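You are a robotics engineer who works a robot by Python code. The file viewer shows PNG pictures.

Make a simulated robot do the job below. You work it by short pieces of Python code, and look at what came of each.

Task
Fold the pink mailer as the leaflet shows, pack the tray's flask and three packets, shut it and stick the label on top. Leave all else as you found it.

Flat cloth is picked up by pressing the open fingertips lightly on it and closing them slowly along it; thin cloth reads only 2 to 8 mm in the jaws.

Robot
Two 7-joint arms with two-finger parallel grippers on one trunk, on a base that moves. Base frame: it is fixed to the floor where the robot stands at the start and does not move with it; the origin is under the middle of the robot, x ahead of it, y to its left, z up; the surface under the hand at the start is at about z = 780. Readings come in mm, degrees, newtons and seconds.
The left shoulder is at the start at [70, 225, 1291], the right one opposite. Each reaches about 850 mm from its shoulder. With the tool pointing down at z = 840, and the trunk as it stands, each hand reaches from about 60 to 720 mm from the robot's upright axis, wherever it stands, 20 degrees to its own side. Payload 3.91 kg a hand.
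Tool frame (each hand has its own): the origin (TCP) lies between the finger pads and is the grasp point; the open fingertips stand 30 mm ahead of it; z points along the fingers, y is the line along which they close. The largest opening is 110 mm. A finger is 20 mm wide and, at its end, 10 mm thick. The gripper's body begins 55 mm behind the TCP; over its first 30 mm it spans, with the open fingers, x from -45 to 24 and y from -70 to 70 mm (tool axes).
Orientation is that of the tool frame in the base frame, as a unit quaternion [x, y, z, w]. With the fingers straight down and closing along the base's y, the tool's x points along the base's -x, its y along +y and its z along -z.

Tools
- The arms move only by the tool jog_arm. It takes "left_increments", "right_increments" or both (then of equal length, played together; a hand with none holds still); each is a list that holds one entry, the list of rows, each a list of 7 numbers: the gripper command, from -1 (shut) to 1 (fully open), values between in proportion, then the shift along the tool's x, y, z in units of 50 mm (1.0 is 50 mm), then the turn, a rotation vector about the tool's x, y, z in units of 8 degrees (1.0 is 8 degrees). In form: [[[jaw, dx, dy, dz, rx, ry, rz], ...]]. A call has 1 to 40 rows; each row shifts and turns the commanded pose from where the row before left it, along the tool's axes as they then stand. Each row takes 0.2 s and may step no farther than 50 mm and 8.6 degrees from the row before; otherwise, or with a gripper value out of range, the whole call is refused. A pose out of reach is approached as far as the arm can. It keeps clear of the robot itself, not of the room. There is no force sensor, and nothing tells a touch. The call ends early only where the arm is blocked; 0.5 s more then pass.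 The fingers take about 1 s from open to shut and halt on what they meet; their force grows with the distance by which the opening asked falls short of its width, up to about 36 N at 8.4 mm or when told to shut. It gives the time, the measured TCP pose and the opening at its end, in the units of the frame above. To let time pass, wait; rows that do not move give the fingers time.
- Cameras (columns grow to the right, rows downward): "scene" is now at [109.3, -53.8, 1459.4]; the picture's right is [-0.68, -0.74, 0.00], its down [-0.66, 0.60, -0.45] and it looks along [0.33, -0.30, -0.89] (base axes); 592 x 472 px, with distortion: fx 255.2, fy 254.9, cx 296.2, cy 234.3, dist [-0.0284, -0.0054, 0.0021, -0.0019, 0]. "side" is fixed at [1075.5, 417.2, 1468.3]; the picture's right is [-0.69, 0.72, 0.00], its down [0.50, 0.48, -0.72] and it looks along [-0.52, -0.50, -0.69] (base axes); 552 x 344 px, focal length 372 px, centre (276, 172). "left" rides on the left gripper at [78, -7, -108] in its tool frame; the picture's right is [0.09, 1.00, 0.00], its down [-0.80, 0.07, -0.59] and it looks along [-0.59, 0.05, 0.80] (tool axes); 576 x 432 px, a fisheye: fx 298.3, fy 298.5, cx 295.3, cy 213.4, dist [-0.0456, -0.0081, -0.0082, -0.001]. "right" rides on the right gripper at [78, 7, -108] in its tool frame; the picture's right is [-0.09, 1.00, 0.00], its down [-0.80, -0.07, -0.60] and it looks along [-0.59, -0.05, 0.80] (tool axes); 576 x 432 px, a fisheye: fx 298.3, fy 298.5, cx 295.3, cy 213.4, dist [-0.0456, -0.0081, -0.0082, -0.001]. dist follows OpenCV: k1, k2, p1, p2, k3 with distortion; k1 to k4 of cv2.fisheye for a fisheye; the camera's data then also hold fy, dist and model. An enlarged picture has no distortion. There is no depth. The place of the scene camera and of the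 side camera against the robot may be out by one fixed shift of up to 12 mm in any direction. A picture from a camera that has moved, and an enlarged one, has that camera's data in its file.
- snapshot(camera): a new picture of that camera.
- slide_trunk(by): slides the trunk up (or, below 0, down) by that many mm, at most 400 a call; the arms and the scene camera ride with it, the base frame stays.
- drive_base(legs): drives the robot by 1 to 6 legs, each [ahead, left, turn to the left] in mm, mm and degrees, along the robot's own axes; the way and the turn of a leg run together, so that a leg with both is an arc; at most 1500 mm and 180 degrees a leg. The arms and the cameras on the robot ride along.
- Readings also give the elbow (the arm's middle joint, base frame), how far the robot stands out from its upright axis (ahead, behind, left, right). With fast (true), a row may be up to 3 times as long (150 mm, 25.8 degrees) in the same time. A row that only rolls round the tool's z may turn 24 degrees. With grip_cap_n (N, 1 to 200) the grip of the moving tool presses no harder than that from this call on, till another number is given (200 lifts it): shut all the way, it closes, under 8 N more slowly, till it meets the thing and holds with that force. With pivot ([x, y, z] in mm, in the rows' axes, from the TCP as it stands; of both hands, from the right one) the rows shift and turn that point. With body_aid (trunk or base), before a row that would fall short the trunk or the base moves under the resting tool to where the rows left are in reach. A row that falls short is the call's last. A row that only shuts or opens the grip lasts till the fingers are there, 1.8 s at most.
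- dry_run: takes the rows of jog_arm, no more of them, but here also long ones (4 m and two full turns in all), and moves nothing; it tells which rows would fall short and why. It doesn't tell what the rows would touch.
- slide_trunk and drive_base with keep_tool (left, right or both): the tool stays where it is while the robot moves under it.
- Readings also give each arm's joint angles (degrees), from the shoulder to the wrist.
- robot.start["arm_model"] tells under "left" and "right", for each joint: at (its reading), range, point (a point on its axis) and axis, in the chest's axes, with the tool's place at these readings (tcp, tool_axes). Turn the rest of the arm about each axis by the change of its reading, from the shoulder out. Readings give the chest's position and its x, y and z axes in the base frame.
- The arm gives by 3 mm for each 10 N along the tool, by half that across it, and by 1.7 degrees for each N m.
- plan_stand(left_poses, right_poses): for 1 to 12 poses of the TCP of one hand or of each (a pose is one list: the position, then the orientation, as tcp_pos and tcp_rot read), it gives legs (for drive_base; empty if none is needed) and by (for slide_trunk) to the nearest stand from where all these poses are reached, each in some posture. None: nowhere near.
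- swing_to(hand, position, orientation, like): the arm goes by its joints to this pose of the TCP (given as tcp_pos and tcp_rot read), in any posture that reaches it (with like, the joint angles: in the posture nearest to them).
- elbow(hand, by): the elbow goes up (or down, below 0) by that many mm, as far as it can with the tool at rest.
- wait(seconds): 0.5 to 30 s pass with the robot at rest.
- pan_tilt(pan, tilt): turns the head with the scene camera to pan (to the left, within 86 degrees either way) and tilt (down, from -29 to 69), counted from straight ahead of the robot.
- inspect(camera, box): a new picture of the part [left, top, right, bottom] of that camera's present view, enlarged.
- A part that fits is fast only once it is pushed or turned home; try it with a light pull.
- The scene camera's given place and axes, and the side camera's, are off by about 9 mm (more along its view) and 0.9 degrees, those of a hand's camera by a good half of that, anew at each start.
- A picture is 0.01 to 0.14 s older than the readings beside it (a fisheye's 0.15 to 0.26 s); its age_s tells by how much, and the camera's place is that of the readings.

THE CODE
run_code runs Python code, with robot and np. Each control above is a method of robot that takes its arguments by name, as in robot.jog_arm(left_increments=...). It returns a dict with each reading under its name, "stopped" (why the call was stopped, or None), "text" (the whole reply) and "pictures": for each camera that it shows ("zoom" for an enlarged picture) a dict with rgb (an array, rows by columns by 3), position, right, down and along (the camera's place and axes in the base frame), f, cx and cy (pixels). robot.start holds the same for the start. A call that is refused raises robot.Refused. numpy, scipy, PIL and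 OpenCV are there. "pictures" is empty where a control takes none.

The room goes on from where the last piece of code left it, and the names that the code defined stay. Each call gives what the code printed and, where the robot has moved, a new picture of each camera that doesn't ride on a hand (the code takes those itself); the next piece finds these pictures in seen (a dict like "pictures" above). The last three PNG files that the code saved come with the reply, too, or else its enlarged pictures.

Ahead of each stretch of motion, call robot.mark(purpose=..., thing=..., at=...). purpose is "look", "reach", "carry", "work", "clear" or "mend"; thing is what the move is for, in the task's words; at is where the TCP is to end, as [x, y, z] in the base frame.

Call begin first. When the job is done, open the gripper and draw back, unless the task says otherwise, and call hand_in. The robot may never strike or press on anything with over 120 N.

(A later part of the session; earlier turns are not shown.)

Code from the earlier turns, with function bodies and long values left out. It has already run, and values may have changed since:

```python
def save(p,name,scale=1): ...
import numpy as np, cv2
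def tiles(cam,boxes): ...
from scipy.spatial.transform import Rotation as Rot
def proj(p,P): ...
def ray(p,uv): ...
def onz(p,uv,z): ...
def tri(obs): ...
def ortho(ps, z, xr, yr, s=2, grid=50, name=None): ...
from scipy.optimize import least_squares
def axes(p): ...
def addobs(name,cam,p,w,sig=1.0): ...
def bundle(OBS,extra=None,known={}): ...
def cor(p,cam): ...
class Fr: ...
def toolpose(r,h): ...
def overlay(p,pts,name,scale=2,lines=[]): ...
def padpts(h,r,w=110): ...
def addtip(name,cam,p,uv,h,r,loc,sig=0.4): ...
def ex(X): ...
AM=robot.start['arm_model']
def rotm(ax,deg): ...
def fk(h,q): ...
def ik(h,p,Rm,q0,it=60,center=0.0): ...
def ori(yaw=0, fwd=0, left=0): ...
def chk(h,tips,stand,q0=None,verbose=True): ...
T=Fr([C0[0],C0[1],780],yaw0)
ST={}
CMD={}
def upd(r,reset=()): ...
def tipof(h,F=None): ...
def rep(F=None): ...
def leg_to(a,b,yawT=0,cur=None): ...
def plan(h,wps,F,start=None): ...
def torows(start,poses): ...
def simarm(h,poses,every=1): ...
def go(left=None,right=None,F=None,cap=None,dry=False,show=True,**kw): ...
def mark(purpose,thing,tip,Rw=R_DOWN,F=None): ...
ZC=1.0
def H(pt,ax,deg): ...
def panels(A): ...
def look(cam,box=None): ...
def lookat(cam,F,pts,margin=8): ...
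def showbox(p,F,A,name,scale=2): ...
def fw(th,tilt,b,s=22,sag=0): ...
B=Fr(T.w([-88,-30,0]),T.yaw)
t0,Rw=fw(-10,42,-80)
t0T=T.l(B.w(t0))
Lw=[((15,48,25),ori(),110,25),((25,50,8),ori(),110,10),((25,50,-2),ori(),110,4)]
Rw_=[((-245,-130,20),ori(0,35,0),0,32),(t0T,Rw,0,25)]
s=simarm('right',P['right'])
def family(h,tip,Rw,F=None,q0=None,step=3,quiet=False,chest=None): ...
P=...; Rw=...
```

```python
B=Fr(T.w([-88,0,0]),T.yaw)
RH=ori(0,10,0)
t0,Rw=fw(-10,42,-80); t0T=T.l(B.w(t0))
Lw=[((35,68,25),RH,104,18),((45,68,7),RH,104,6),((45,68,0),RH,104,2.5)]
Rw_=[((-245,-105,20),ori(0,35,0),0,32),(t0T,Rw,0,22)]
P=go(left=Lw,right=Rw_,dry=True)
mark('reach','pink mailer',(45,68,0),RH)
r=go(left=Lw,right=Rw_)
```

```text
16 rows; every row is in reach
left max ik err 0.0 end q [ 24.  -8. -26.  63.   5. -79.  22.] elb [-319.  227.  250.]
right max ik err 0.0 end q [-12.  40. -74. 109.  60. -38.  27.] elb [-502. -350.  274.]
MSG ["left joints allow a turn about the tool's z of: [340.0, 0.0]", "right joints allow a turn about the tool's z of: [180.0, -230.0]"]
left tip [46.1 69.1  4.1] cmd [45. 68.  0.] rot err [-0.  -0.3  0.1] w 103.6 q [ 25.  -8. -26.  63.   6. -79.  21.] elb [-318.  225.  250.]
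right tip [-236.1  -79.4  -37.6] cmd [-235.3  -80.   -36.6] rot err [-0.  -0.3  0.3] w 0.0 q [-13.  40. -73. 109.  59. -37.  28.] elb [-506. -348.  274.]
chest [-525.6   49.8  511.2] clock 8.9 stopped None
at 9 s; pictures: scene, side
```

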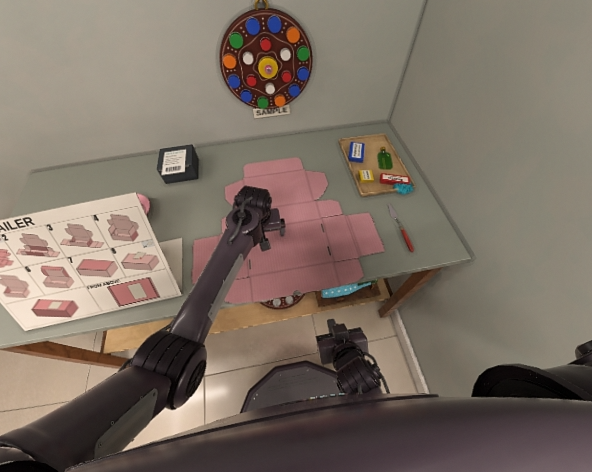

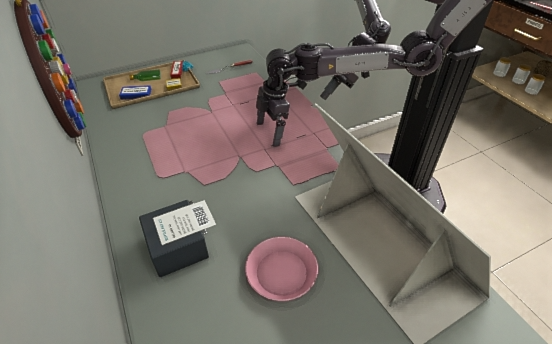

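```python
mark('work','pink mailer',(-43,68,0),RH)
r=go(left=[((20,68,0),RH,104,7)])
ps=look('scene',[185,150,395,317]); showbox(ps,Fr(T.w([-25,0,0]),T.yaw),{},'a.png')
```

```text
MSG ["left joints allow a turn about the tool's z of: [340.0, -10.0]"]
left tip [24.5 67.5  5.5] cmd [20. 68.  0.] rot err [ 0.  -0.7  0.1] w 103.7 q [ 20.  -6. -29.  70.   7. -81.  22.] elb [-337.  234.  237.]
right tip [-236.   -79.7  -37.6] cmd [-235.3  -80.   -36.6] rot err [-0.1 -0.1  0.3] w 0.0 q [-13.  40. -73. 109.  59. -37.  28.] elb [-505. -351.  276.]
chest [-524.3   50.4  511.2] clock 10.2 stopped None
at 10 s; pictures: scene, side, a.png
```

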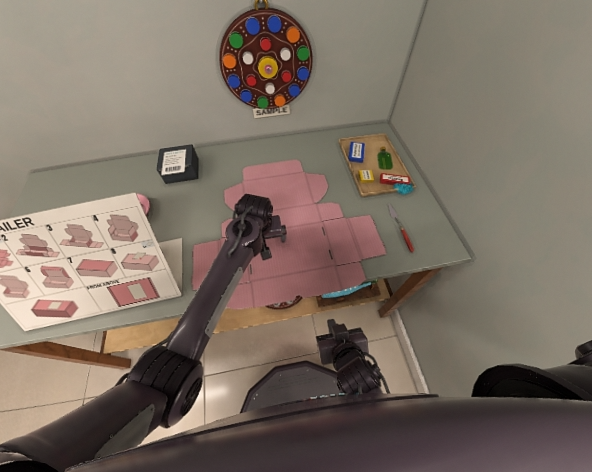

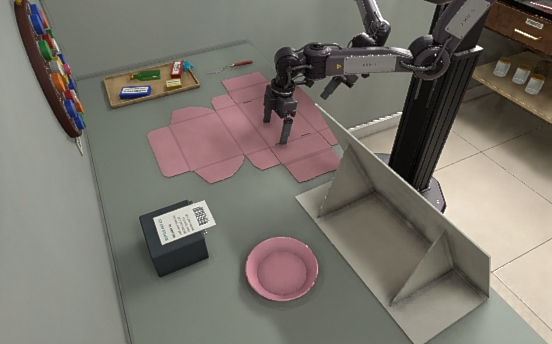

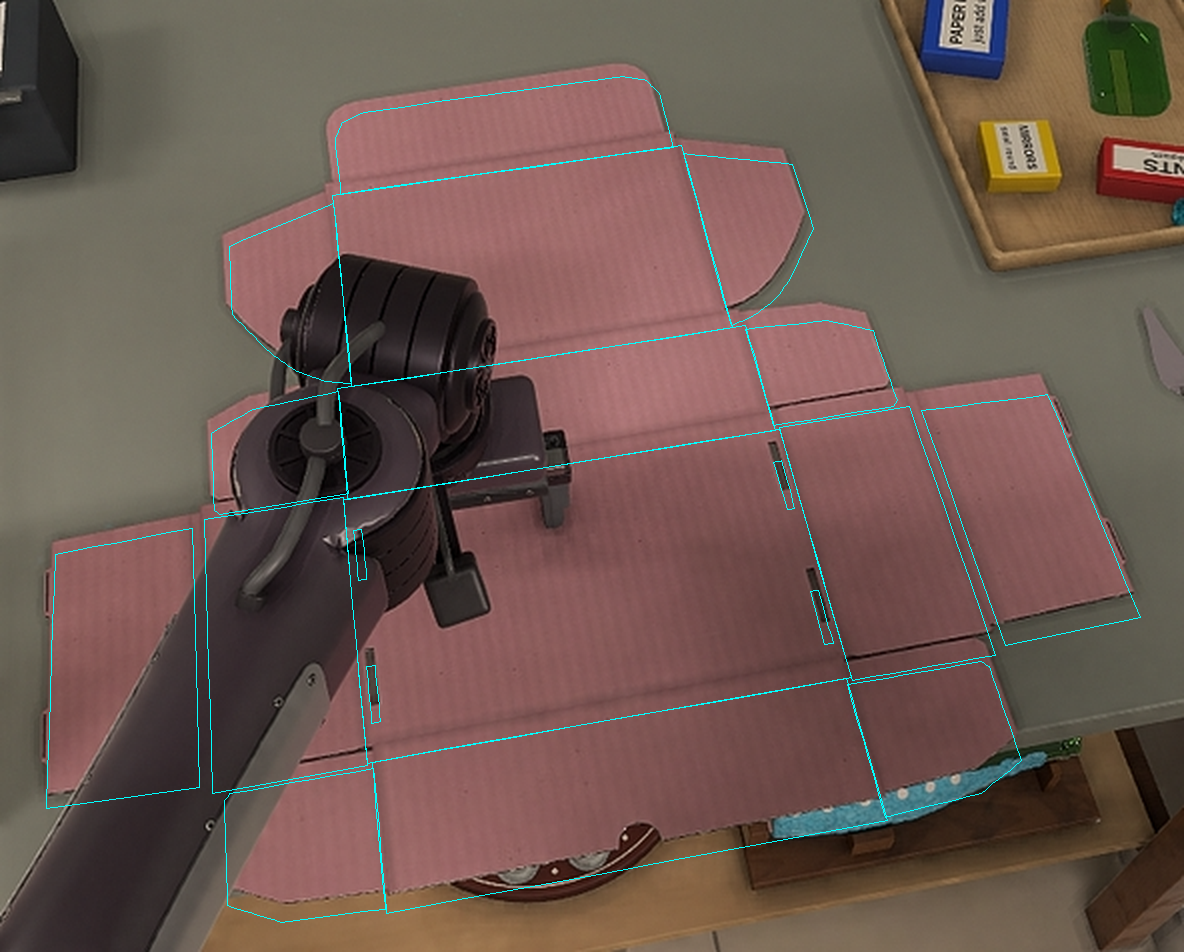

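```python
from scipy import ndimage as ndi
def pink(p):
    f=p['rgb'].astype(float)+5; return ndi.gaussian_filter((f[...,0]-f[...,1])/(f[...,0]+f[...,1]),0.7)
def fitflat(ps,F0,A,names,search=(14,6,3)):
    """fit the box's place from the outline of the named panels against the table"""
    x=np.array([*T.l(F0.o)[:2],F0.yaw-T.yaw]); P=panels(A); S=[];N=[]
    for n in names:
        v=P[n]; c=v.mean(0)
        for i in range(len(v)):
            a,b=v[i],v[(i+1)%len(v)]; Ln=np.linalg.norm(b-a)
            if Ln<15: continue
            nn=np.cross(b-a,[0,0,1]); 
            if np.linalg.norm(nn)<1e-6: continue
            nn/=np.linalg.norm(nn); nn*=np.sign(nn@((a+b)/2-c))
            for s in np.linspace(0.15,0.85,max(2,int(Ln/8))): S.append(a+(b-a)*s+[0,0,0.5]); N.append(nn)
    S=np.array(S);N=np.array(N)
    for rng in search:
        F=Fr(T.w([x[0],x[1],0]),T.yaw+x[2]); J=[];d=[]
        for p in ps:
            pk=pink(p); ts=np.linspace(-rng-3,rng+3,61)
            uv=proj(F.cam(p),S[:,None]+ts[None,:,None]*N[:,None])
            val=ndi.map_coordinates(pk,[uv[...,1]-.5,uv[...,0]-.5],order=1,cval=np.nan)
            lum=ndi.map_coordinates(p['rgb'].mean(2),[uv[...,1]-.5,uv[...,0]-.5],order=1,cval=0)
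            for k in range(len(S)):
                vv=val[k]
                if np.isnan(vv).any() or vv[:5].mean()<0.13 or vv[-5:].mean()>0.03 or lum[k,-5:].mean()<65: continue
                th=(vv[:5].mean()+vv[-5:].mean())/2; j=np.argmax(vv<th)
                t=ts[j-1]+(ts[j]-ts[j-1])*(vv[j-1]-th)/(vv[j-1]-vv[j])
                J.append([N[k,0],N[k,1],np.radians(1)*(S[k,0]*N[k,1]-S[k,1]*N[k,0]),1]); d.append(t)
        J=np.array(J);d=np.array(d)
        s=least_squares(lambda u:np.r_[J@u-d,u[3]*2],np.zeros(4),loss='cauchy',f_scale=max(0.7,rng/4)).x
        x[:2]+=rotm([0,0,1],x[2])[:2,:2]@s[:2]; x[2]+=s[2]
    print('box at',x.round(2).tolist(),'n',len(d),'med res %.2f'%np.median(np.abs(J@s-d)))
    return Fr(T.w([x[0],x[1],0]),T.yaw+x[2])
ALLF=['F','eFL','eFR','eBL','eBR','wL','wR','tuck','iL','iR']
fitflat([ps],Fr(T.w([-14,0,0]),T.yaw),{},ALLF)
r=go(left=[((-56,68,0),RH,104,9)])
ps=look('scene',[185,165,405,340]); pd=look('side',[150,60,370,197])
B=fitflat([ps],Fr(T.w([-85,0,0]),T.yaw),{},ALLF); fitflat([pd],B,{},ALLF); showbox(ps,B,{},'a.png')
```

```text
box at [-13.74, -0.15, 0.72] n 174 med res 0.20
MSG ["left joints allow a turn about the tool's z of: [350.0, -80.0]"]
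left tip [-51.6  69.8   4.2] cmd [-56.  68.   0.] rot err [-0.  -0.8  0.1] w 103.7 q [  9.   0. -36.  87.  11. -85.  25.] elb [-397.  269.  215.]
right tip [-236.   -79.6  -37.5] cmd [-235.3  -80.   -36.6] rot err [-0.1 -0.1  0.3] w 0.0 q [-13.  40. -73. 109.  59. -37.  28.] elb [-505. -351.  276.]
chest [-524.8   50.6  511.3] clock 12.5 stopped None
box at [-62.12, -2.34, 2.96] n 161 med res 0.18
box at [-61.32, -2.44, 3.06] n 199 med res 0.28
at 13 s; pictures: scene, side, a.png
```

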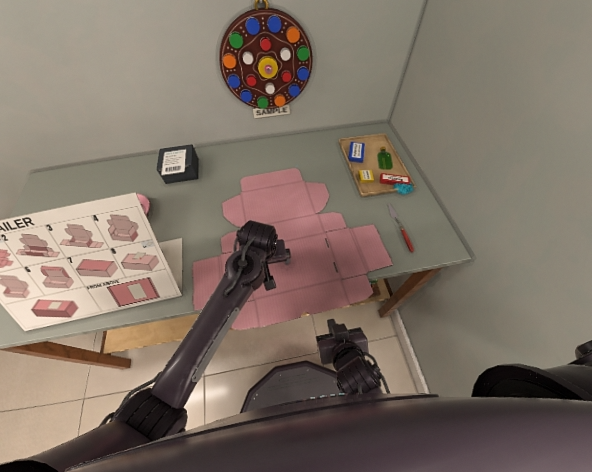

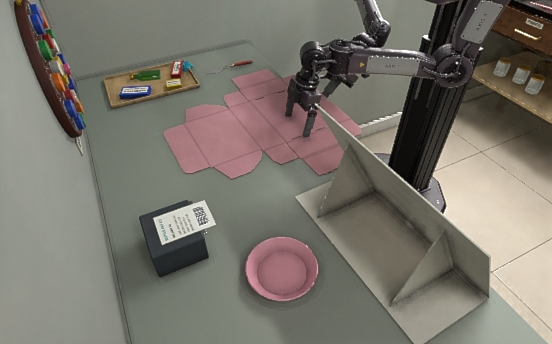

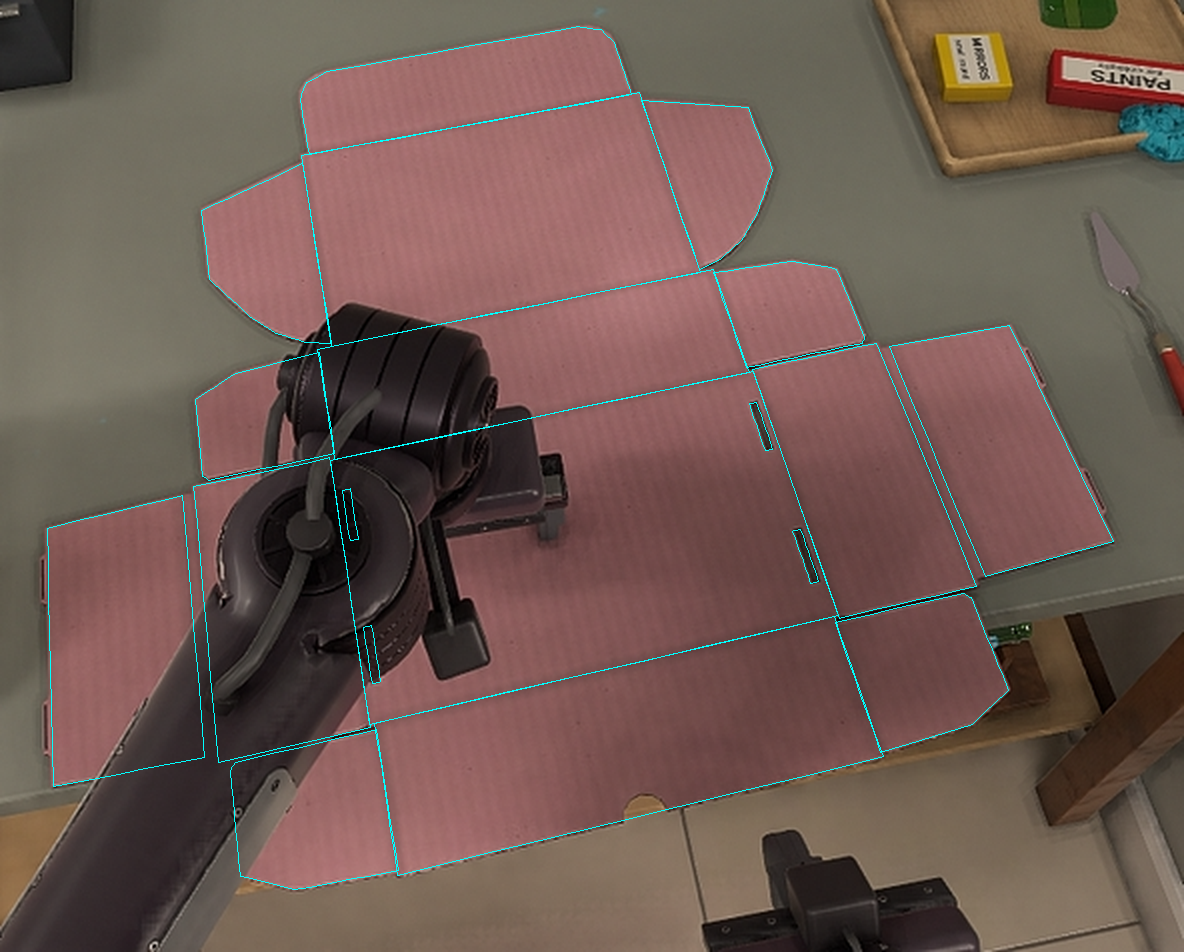

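```python
B=Fr(T.w([-61.7,-2.4,0]),T.yaw+3.0)
wp=[]
for th in [-6]+list(range(2,113,10)):
    tilt=42 if th<=50 else 42-(th-50)*27/62
    t,Rw=fw(th,tilt,-80); wp.append((t,Rw,0,14 if th<0 else -1))
P=go(right=wp,F=B,dry=True)
mark('work','front wall of the mailer',wp[-1][0],wp[-1][1],B)
r=go(right=wp,F=B)
ps=look('scene',[185,165,405,340]); showbox(ps,B,{'F':112},'a.png')
pd=look('side',[230,70,370,157]); showbox(pd,B,{'F':112},'b.png')
```

```text
15 rows; every row is in reach
right max ik err 0.0 end q [-15.   9. -14. 118. -21. -86.  35.] elb [-516. -213.  220.]
MSG ["right joints allow a turn about the tool's z of: [220.0, -260.0]"]
left tip [11.9 71.8  5.3] cmd [ 9.4 70.   0. ] rot err [-0.  -0.5  0.3] w 103.7 q [  9.   0. -36.  87.  11. -85.  25.] elb [-397.  267.  218.]
right tip [-71.8 -79.4  50.4] cmd [-69.2 -80.   49.9] rot err [0.1 0.  0.3] w 0.0 q [-16.  10. -15. 118. -17. -86.  31.] elb [-521. -219.  221.]
chest [-525.7   52.2  511.6] clock 16.0 stopped None
at 16 s; pictures: scene, side, a.png, b.png
```

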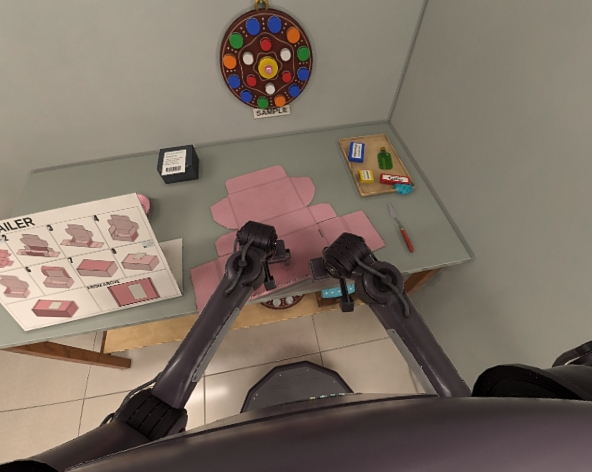

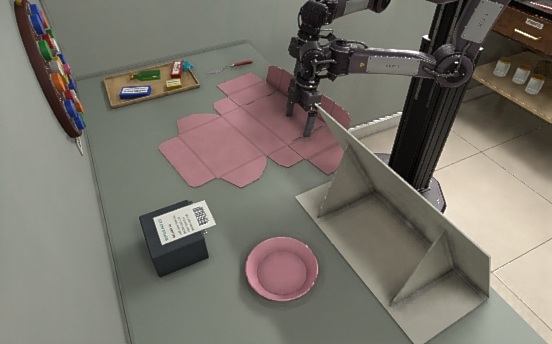

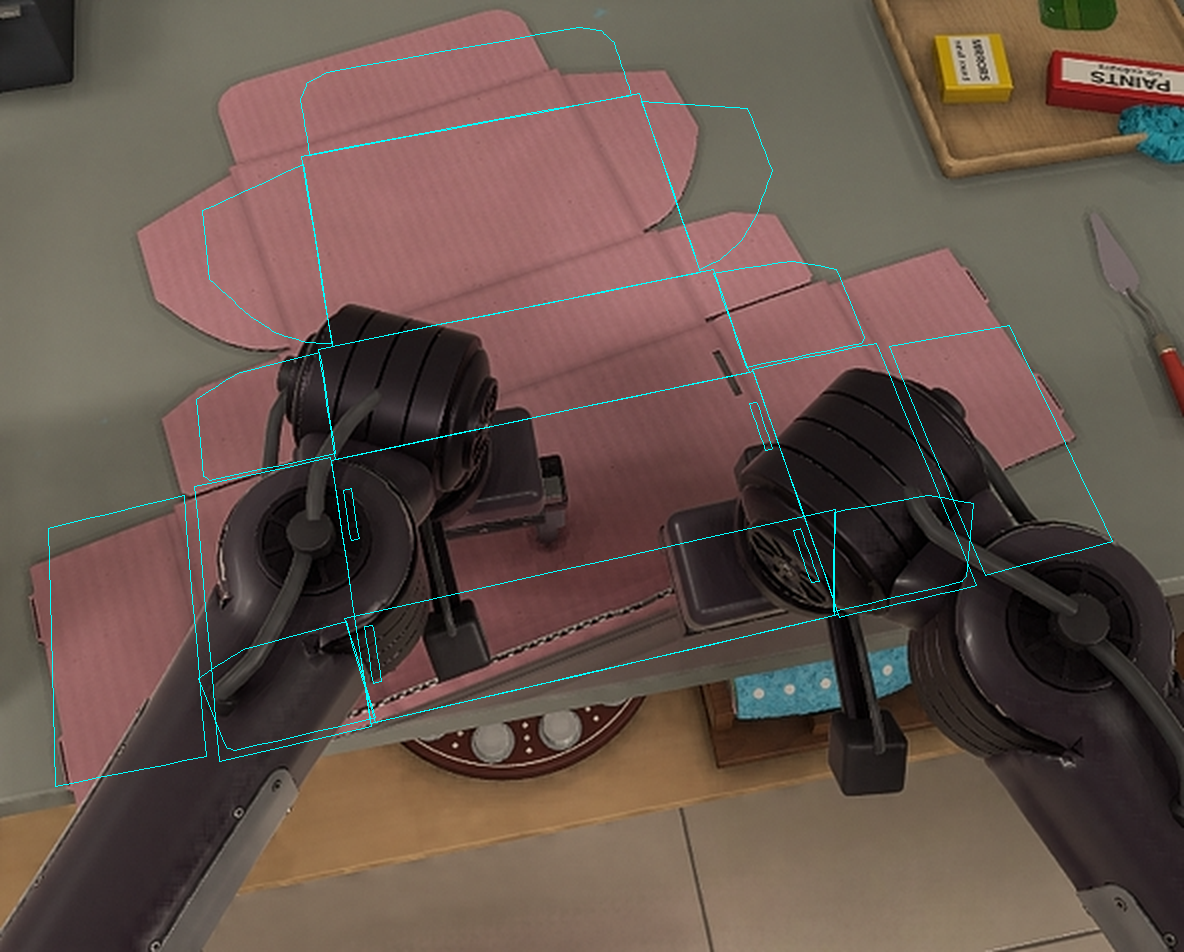

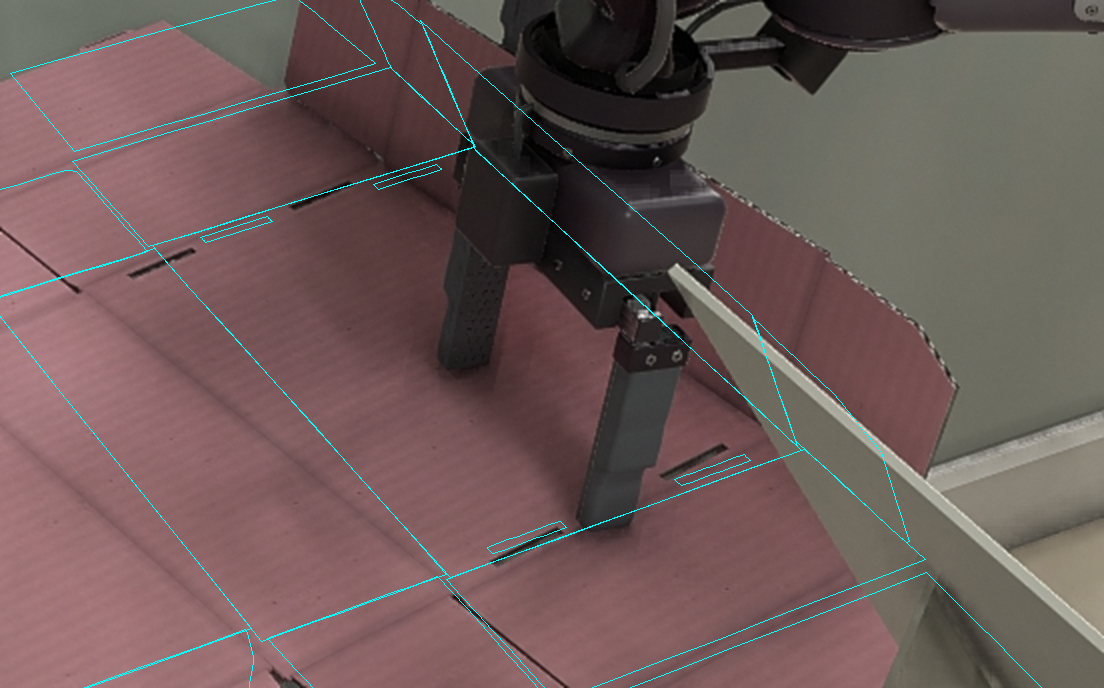

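```python
FL2=['eBL','eBR','wL','wR','tuck','iL','iR']
pd2=look('side',[150,60,370,197])
B=fitflat([ps,pd2],Fr(T.w([-50,2,0]),T.yaw+10),{},FL2,search=(20,10,5,3))
f=B.cam(pd)
print('ear tip',[ (lambda P:P)(onz(f,(958/2,386/2),z)) for z in (55,60)])
showbox(pd,B,{'F':84},'b.png')
pl=look('left'); showbox(pl,B,{'F':84},'a.png')
pr=look('right'); showbox(pr,B,{'F':84},'c.png')
rep(B)
```

```text
box at [-39.93, 0.28, 11.64] n 322 med res 0.31
ear tip [array([-99.7, 193.9,  55. ]), array([-94.3, 198.3,  60. ])]
left tip [ 0.7 70.9  5.3] cmd [-2.1 69.6  0. ] rot err [-0.1 -0.5  0.3] w 103.7 q [  9.   0. -36.  87.  11. -85.  25.] elb [-397.  267.  218.]
right tip [-104.8  -65.9   50.4] cmd [-102.3  -66.9   49.9] rot err [0.2 0.  0.3] w 0.0 q [-16.  10. -15. 118. -17. -86.  31.] elb [-521. -219.  221.]
chest [-525.7   52.2  511.6] clock 16.0 stopped None
at 16 s; pictures: b.png, a.png, c.png
```

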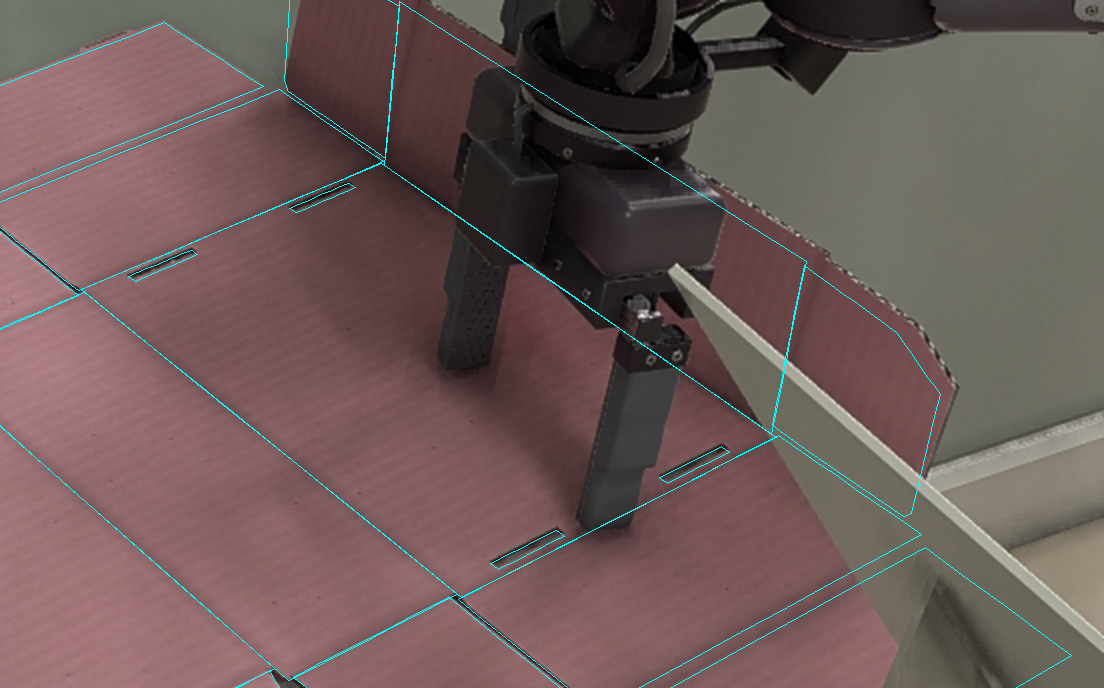

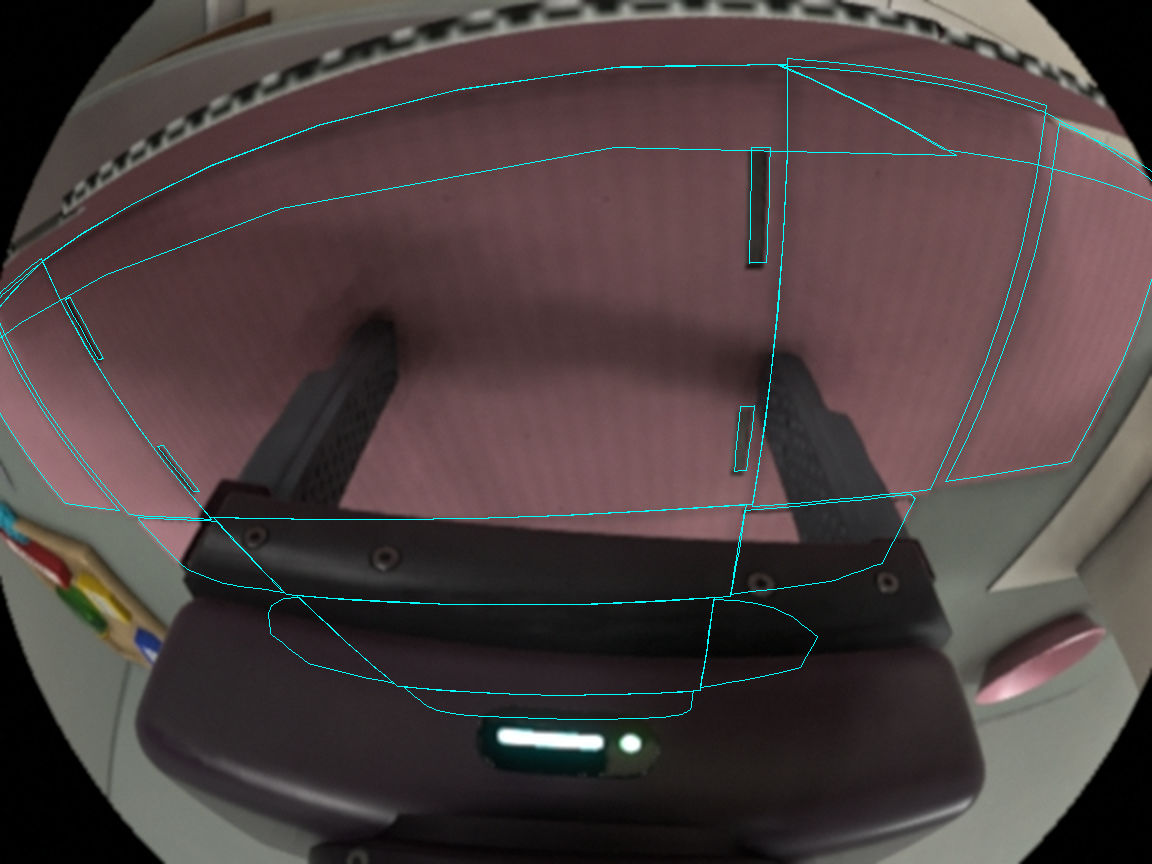

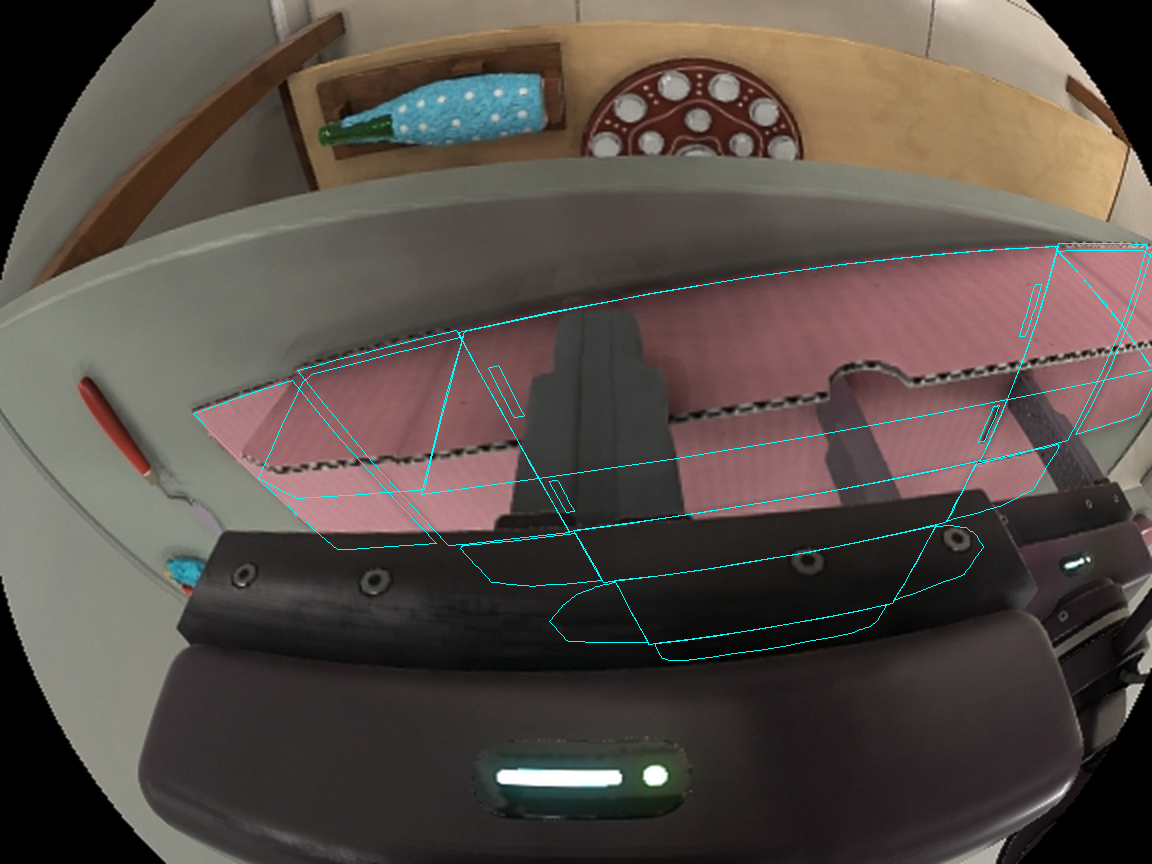

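```python
def cur(h,F=None):
    F=F or T; p,Rm,w=CMD[h]; return F.l(p+30*Rm[:,2]),F.R.T@Rm,w
tl,Rl,wl=cur('left',B)
wp=[(*cur('right',B),-3)]
for th in (84,92,100,108,116):
    t,Rw=fw(th,15,-64,s=max(14,22-(th-76)/2)); wp.append((t,Rw,0,-1))
mark('work','front wall of the mailer',wp[-1][0],wp[-1][1],B)
r=go(left=[(tl+[1,0,-7],Rl,wl,-3)],right=wp,F=B)
ps=look('scene',[185,165,405,340]); pd2=look('side',[150,60,370,197])
B=fitflat([ps,pd2],B,{},FL2,search=(12,5,3))
pd=look('side',[230,70,370,157]); showbox(pd,B,{'F':113},'b.png')
pr=look('right'); showbox(pr,B,{'F':113},'c.png')
```

```text
MSG ["left joints allow a turn about the tool's z of: [350.0, -70.0]", "right joints allow a turn about the tool's z of: [230.0, -240.0]"]
left tip [ 1.1 70.6  5.1] cmd [-1.1 69.6 -7. ] rot err [-0.1 -0.4  0.3] w 103.7 q [  9.  -0. -36.  86.  11. -85.  25.] elb [-395.  264.  221.]
right tip [-66.5 -64.5  56.2] cmd [-62.2 -64.   55.6] rot err [-0.4 -0.1  0.1] w 0.0 q [ -9.   4. -12. 112. -22. -87.  22.] elb [-485. -185.  214.]
chest [-526.2   52.8  511.9] clock 18.1 stopped None
box at [-38.78, 0.04, 11.95] n 319 med res 0.29
at 18 s; pictures: scene, side, b.png, c.png
```

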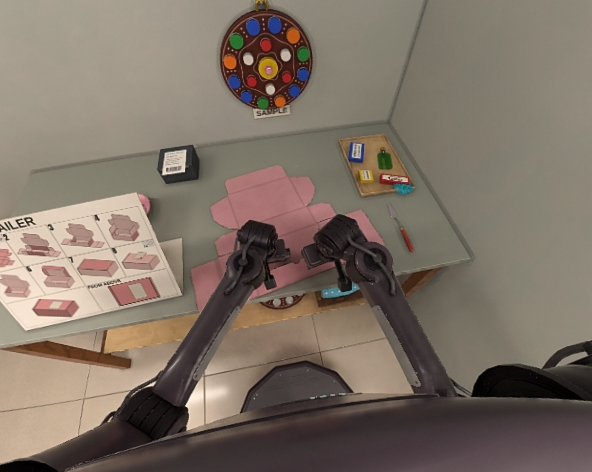

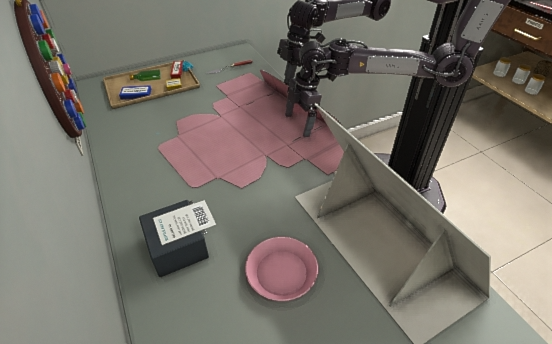

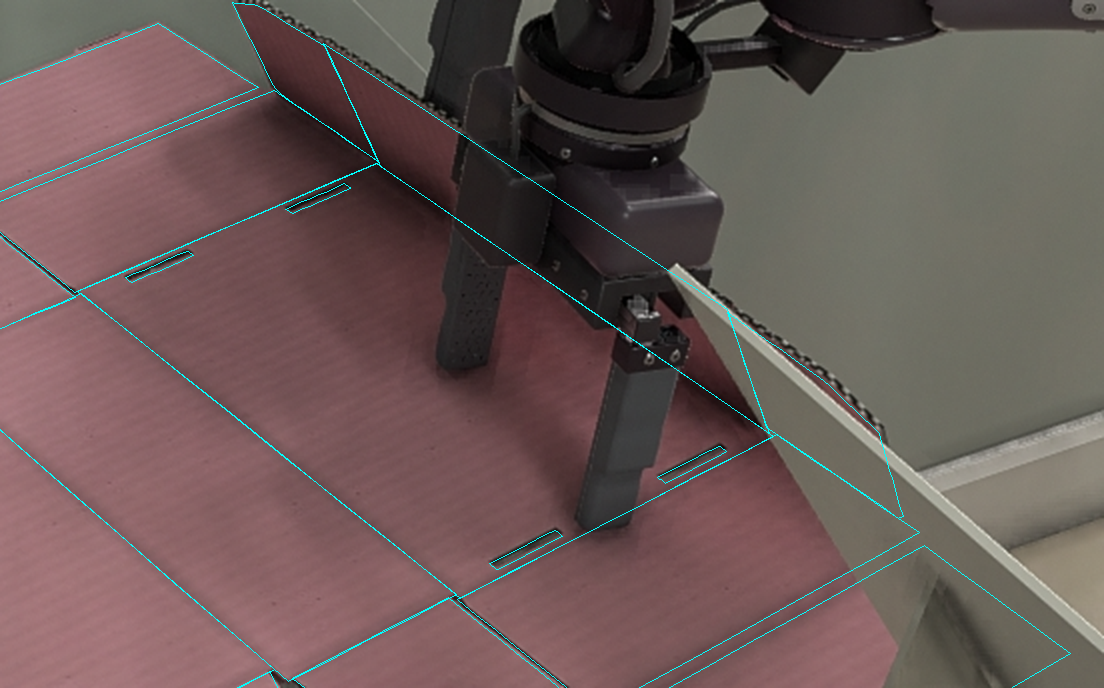

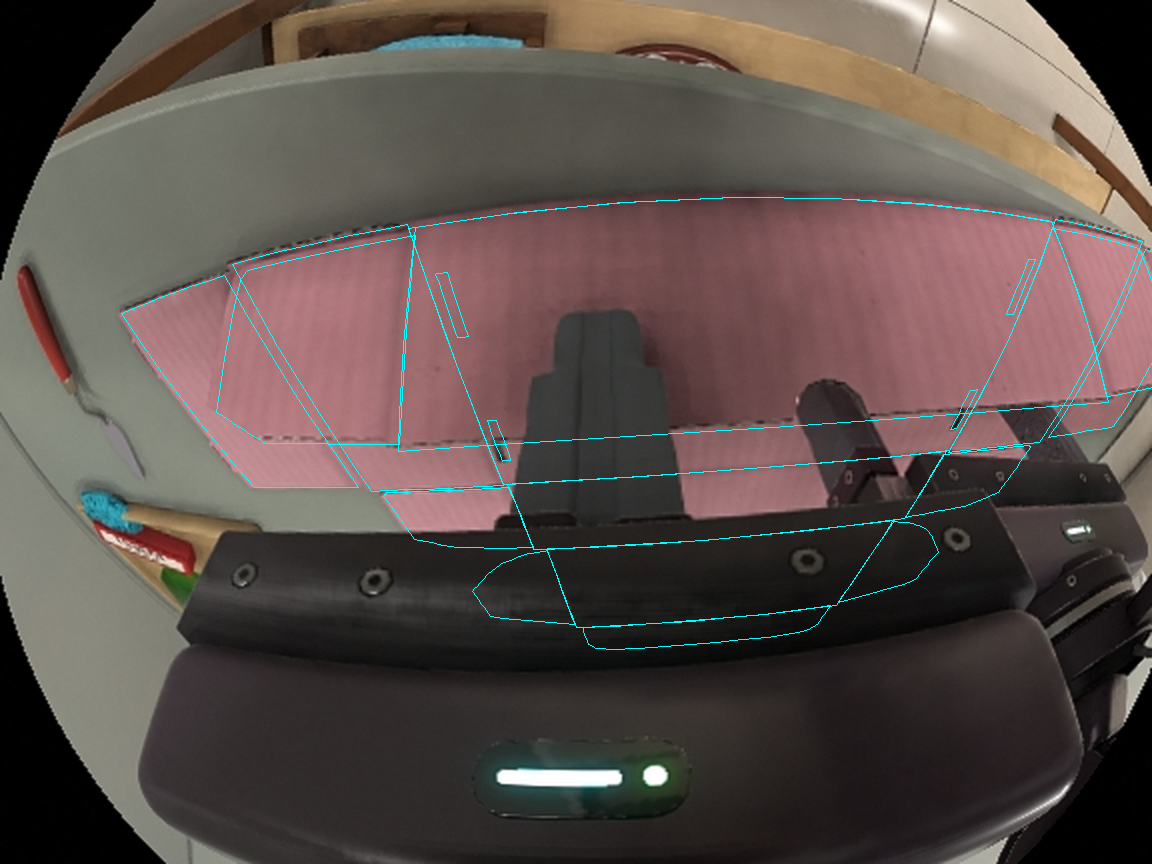

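```python
t,Rw=fw(74,15,-66,s=14)
mark('clear','front wall of the mailer',t,Rw,B)
r=go(right=[(fw(95,15,-64,s=14)[0],Rw,0,12),(t,Rw,0,12)],F=B)
pd=look('side',[230,70,370,157]); showbox(pd,B,{'F':85},'b.png')
pr=look('right'); showbox(pr,B,{'F':85},'c.png')
```

```text
MSG ["right joints allow a turn about the tool's z of: [230.0, -240.0]"]
left tip [ 0.4 71.1  5.1] cmd [-1.8 70.1 -7. ] rot err [-0.1 -0.2  0.3] w 103.7 q [  9.  -0. -36.  86.  11. -85.  25.] elb [-395.  264.  221.]
right tip [-110.6  -66.5   60. ] cmd [-107.5  -66.    58.6] rot err [-0.2 -0.3  0.2] w 0.0 q [-18.   5. -10. 120. -22. -86.  21.] elb [-528. -197.  221.]
chest [-526.1   52.8  511.9] clock 19.3 stopped None
at 19 s; pictures: scene, side, b.png, c.png
```

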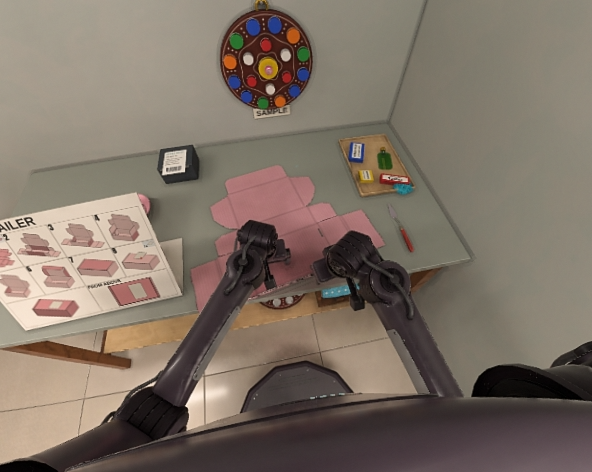

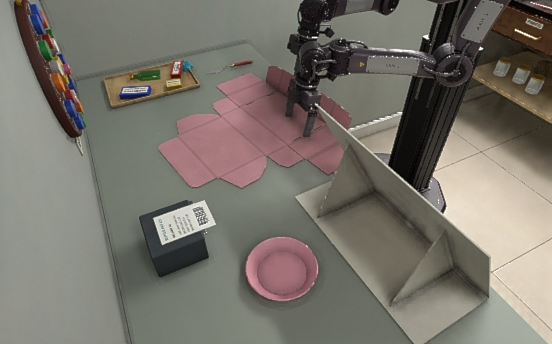

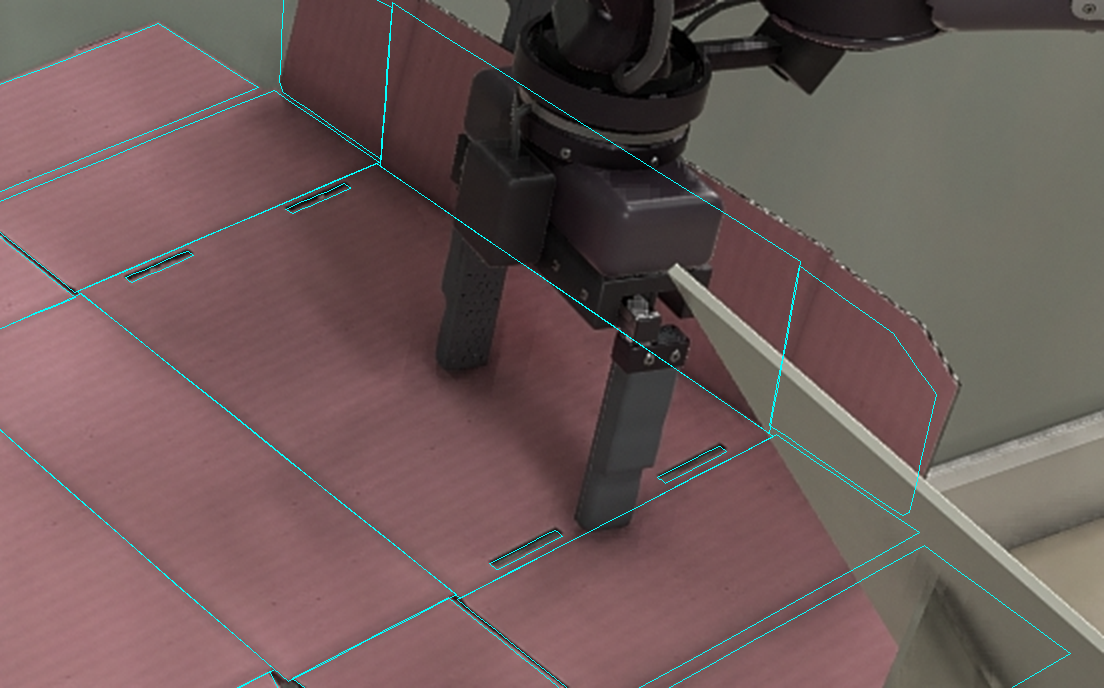

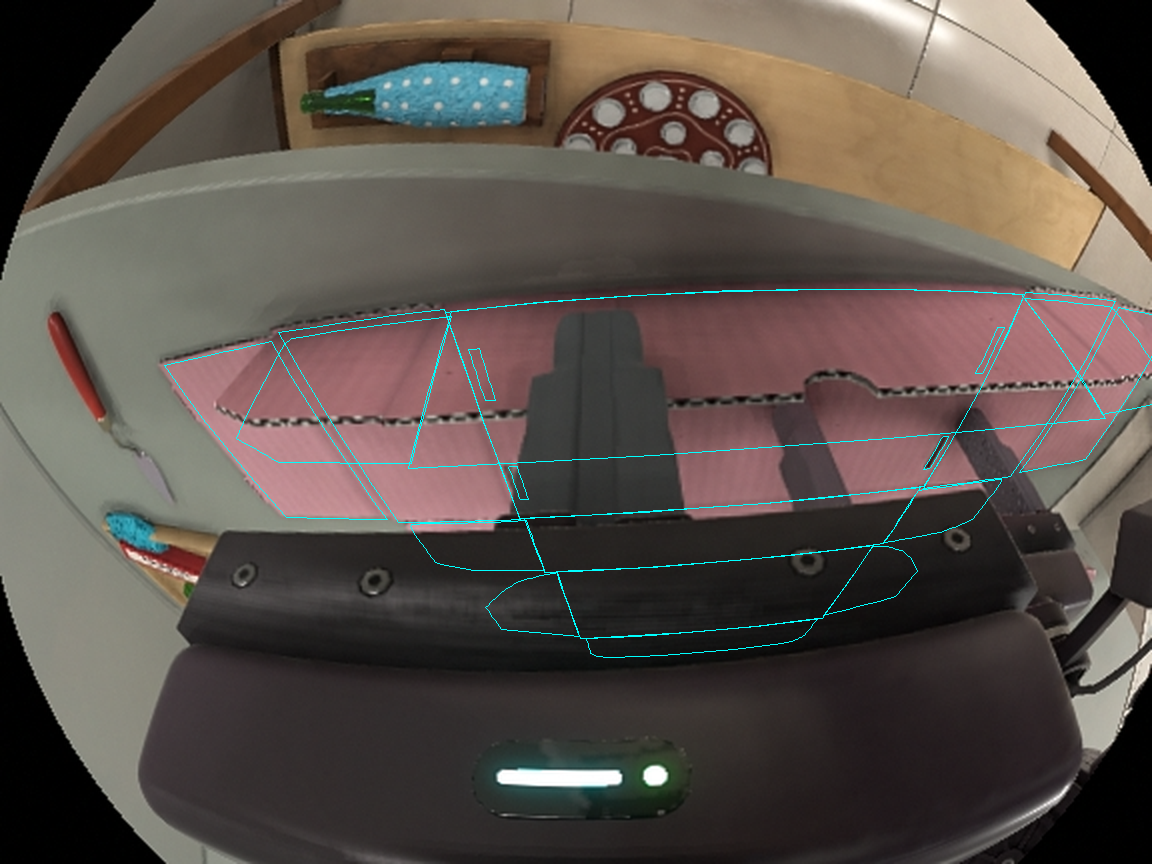

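```python
def fitang(p,F,A,key,pan,idx,uv,scale=2,rng=(-30,200)):
    best=[]
    for th in np.arange(rng[0],rng[1],0.5):
        A2=dict(A); A2[key]=th; q=proj(F.cam(p),panels(A2)[pan][idx][None])[0]*scale
        best.append((np.linalg.norm(q-uv),th))
    return min(best)
print(fitang(pd,B,{},'F','eFL',3,(960,385)))
t,Rw=fw(45,22,-68,s=14)
r=go(right=[(fw(60,18,-67,s=14)[0],ori(0,18,0),0,12),(t,Rw,0,12)],F=B)
pd=look('side',[240,75,380,162]); showbox(pd,B,{'F':60},'b.png')
pr=look('right'); showbox(pr,B,{'F':60},'c.png')
```

```text
(np.float64(1.9804743823227682), np.float64(72.0))
MSG ["right joints allow a turn about the tool's z of: [120.0, -290.0]"]
left tip [ 0.4 71.1  5.1] cmd [-1.8 70.1 -7. ] rot err [-0.1 -0.4  0.3] w 103.7 q [  9.  -0. -36.  86.  11. -85.  25.] elb [-396.  267.  214.]
right tip [-140.7  -68.7   39.4] cmd [-138.4  -68.    37.8] rot err [-0.  -0.2  0.1] w 0.0 q [-26.  20. -15. 124. -17. -71.  30.] elb [-562. -268.  246.]
chest [-528.1   50.6  511. ] clock 20.6 stopped None
at 21 s; pictures: scene, side, b.png, c.png
```

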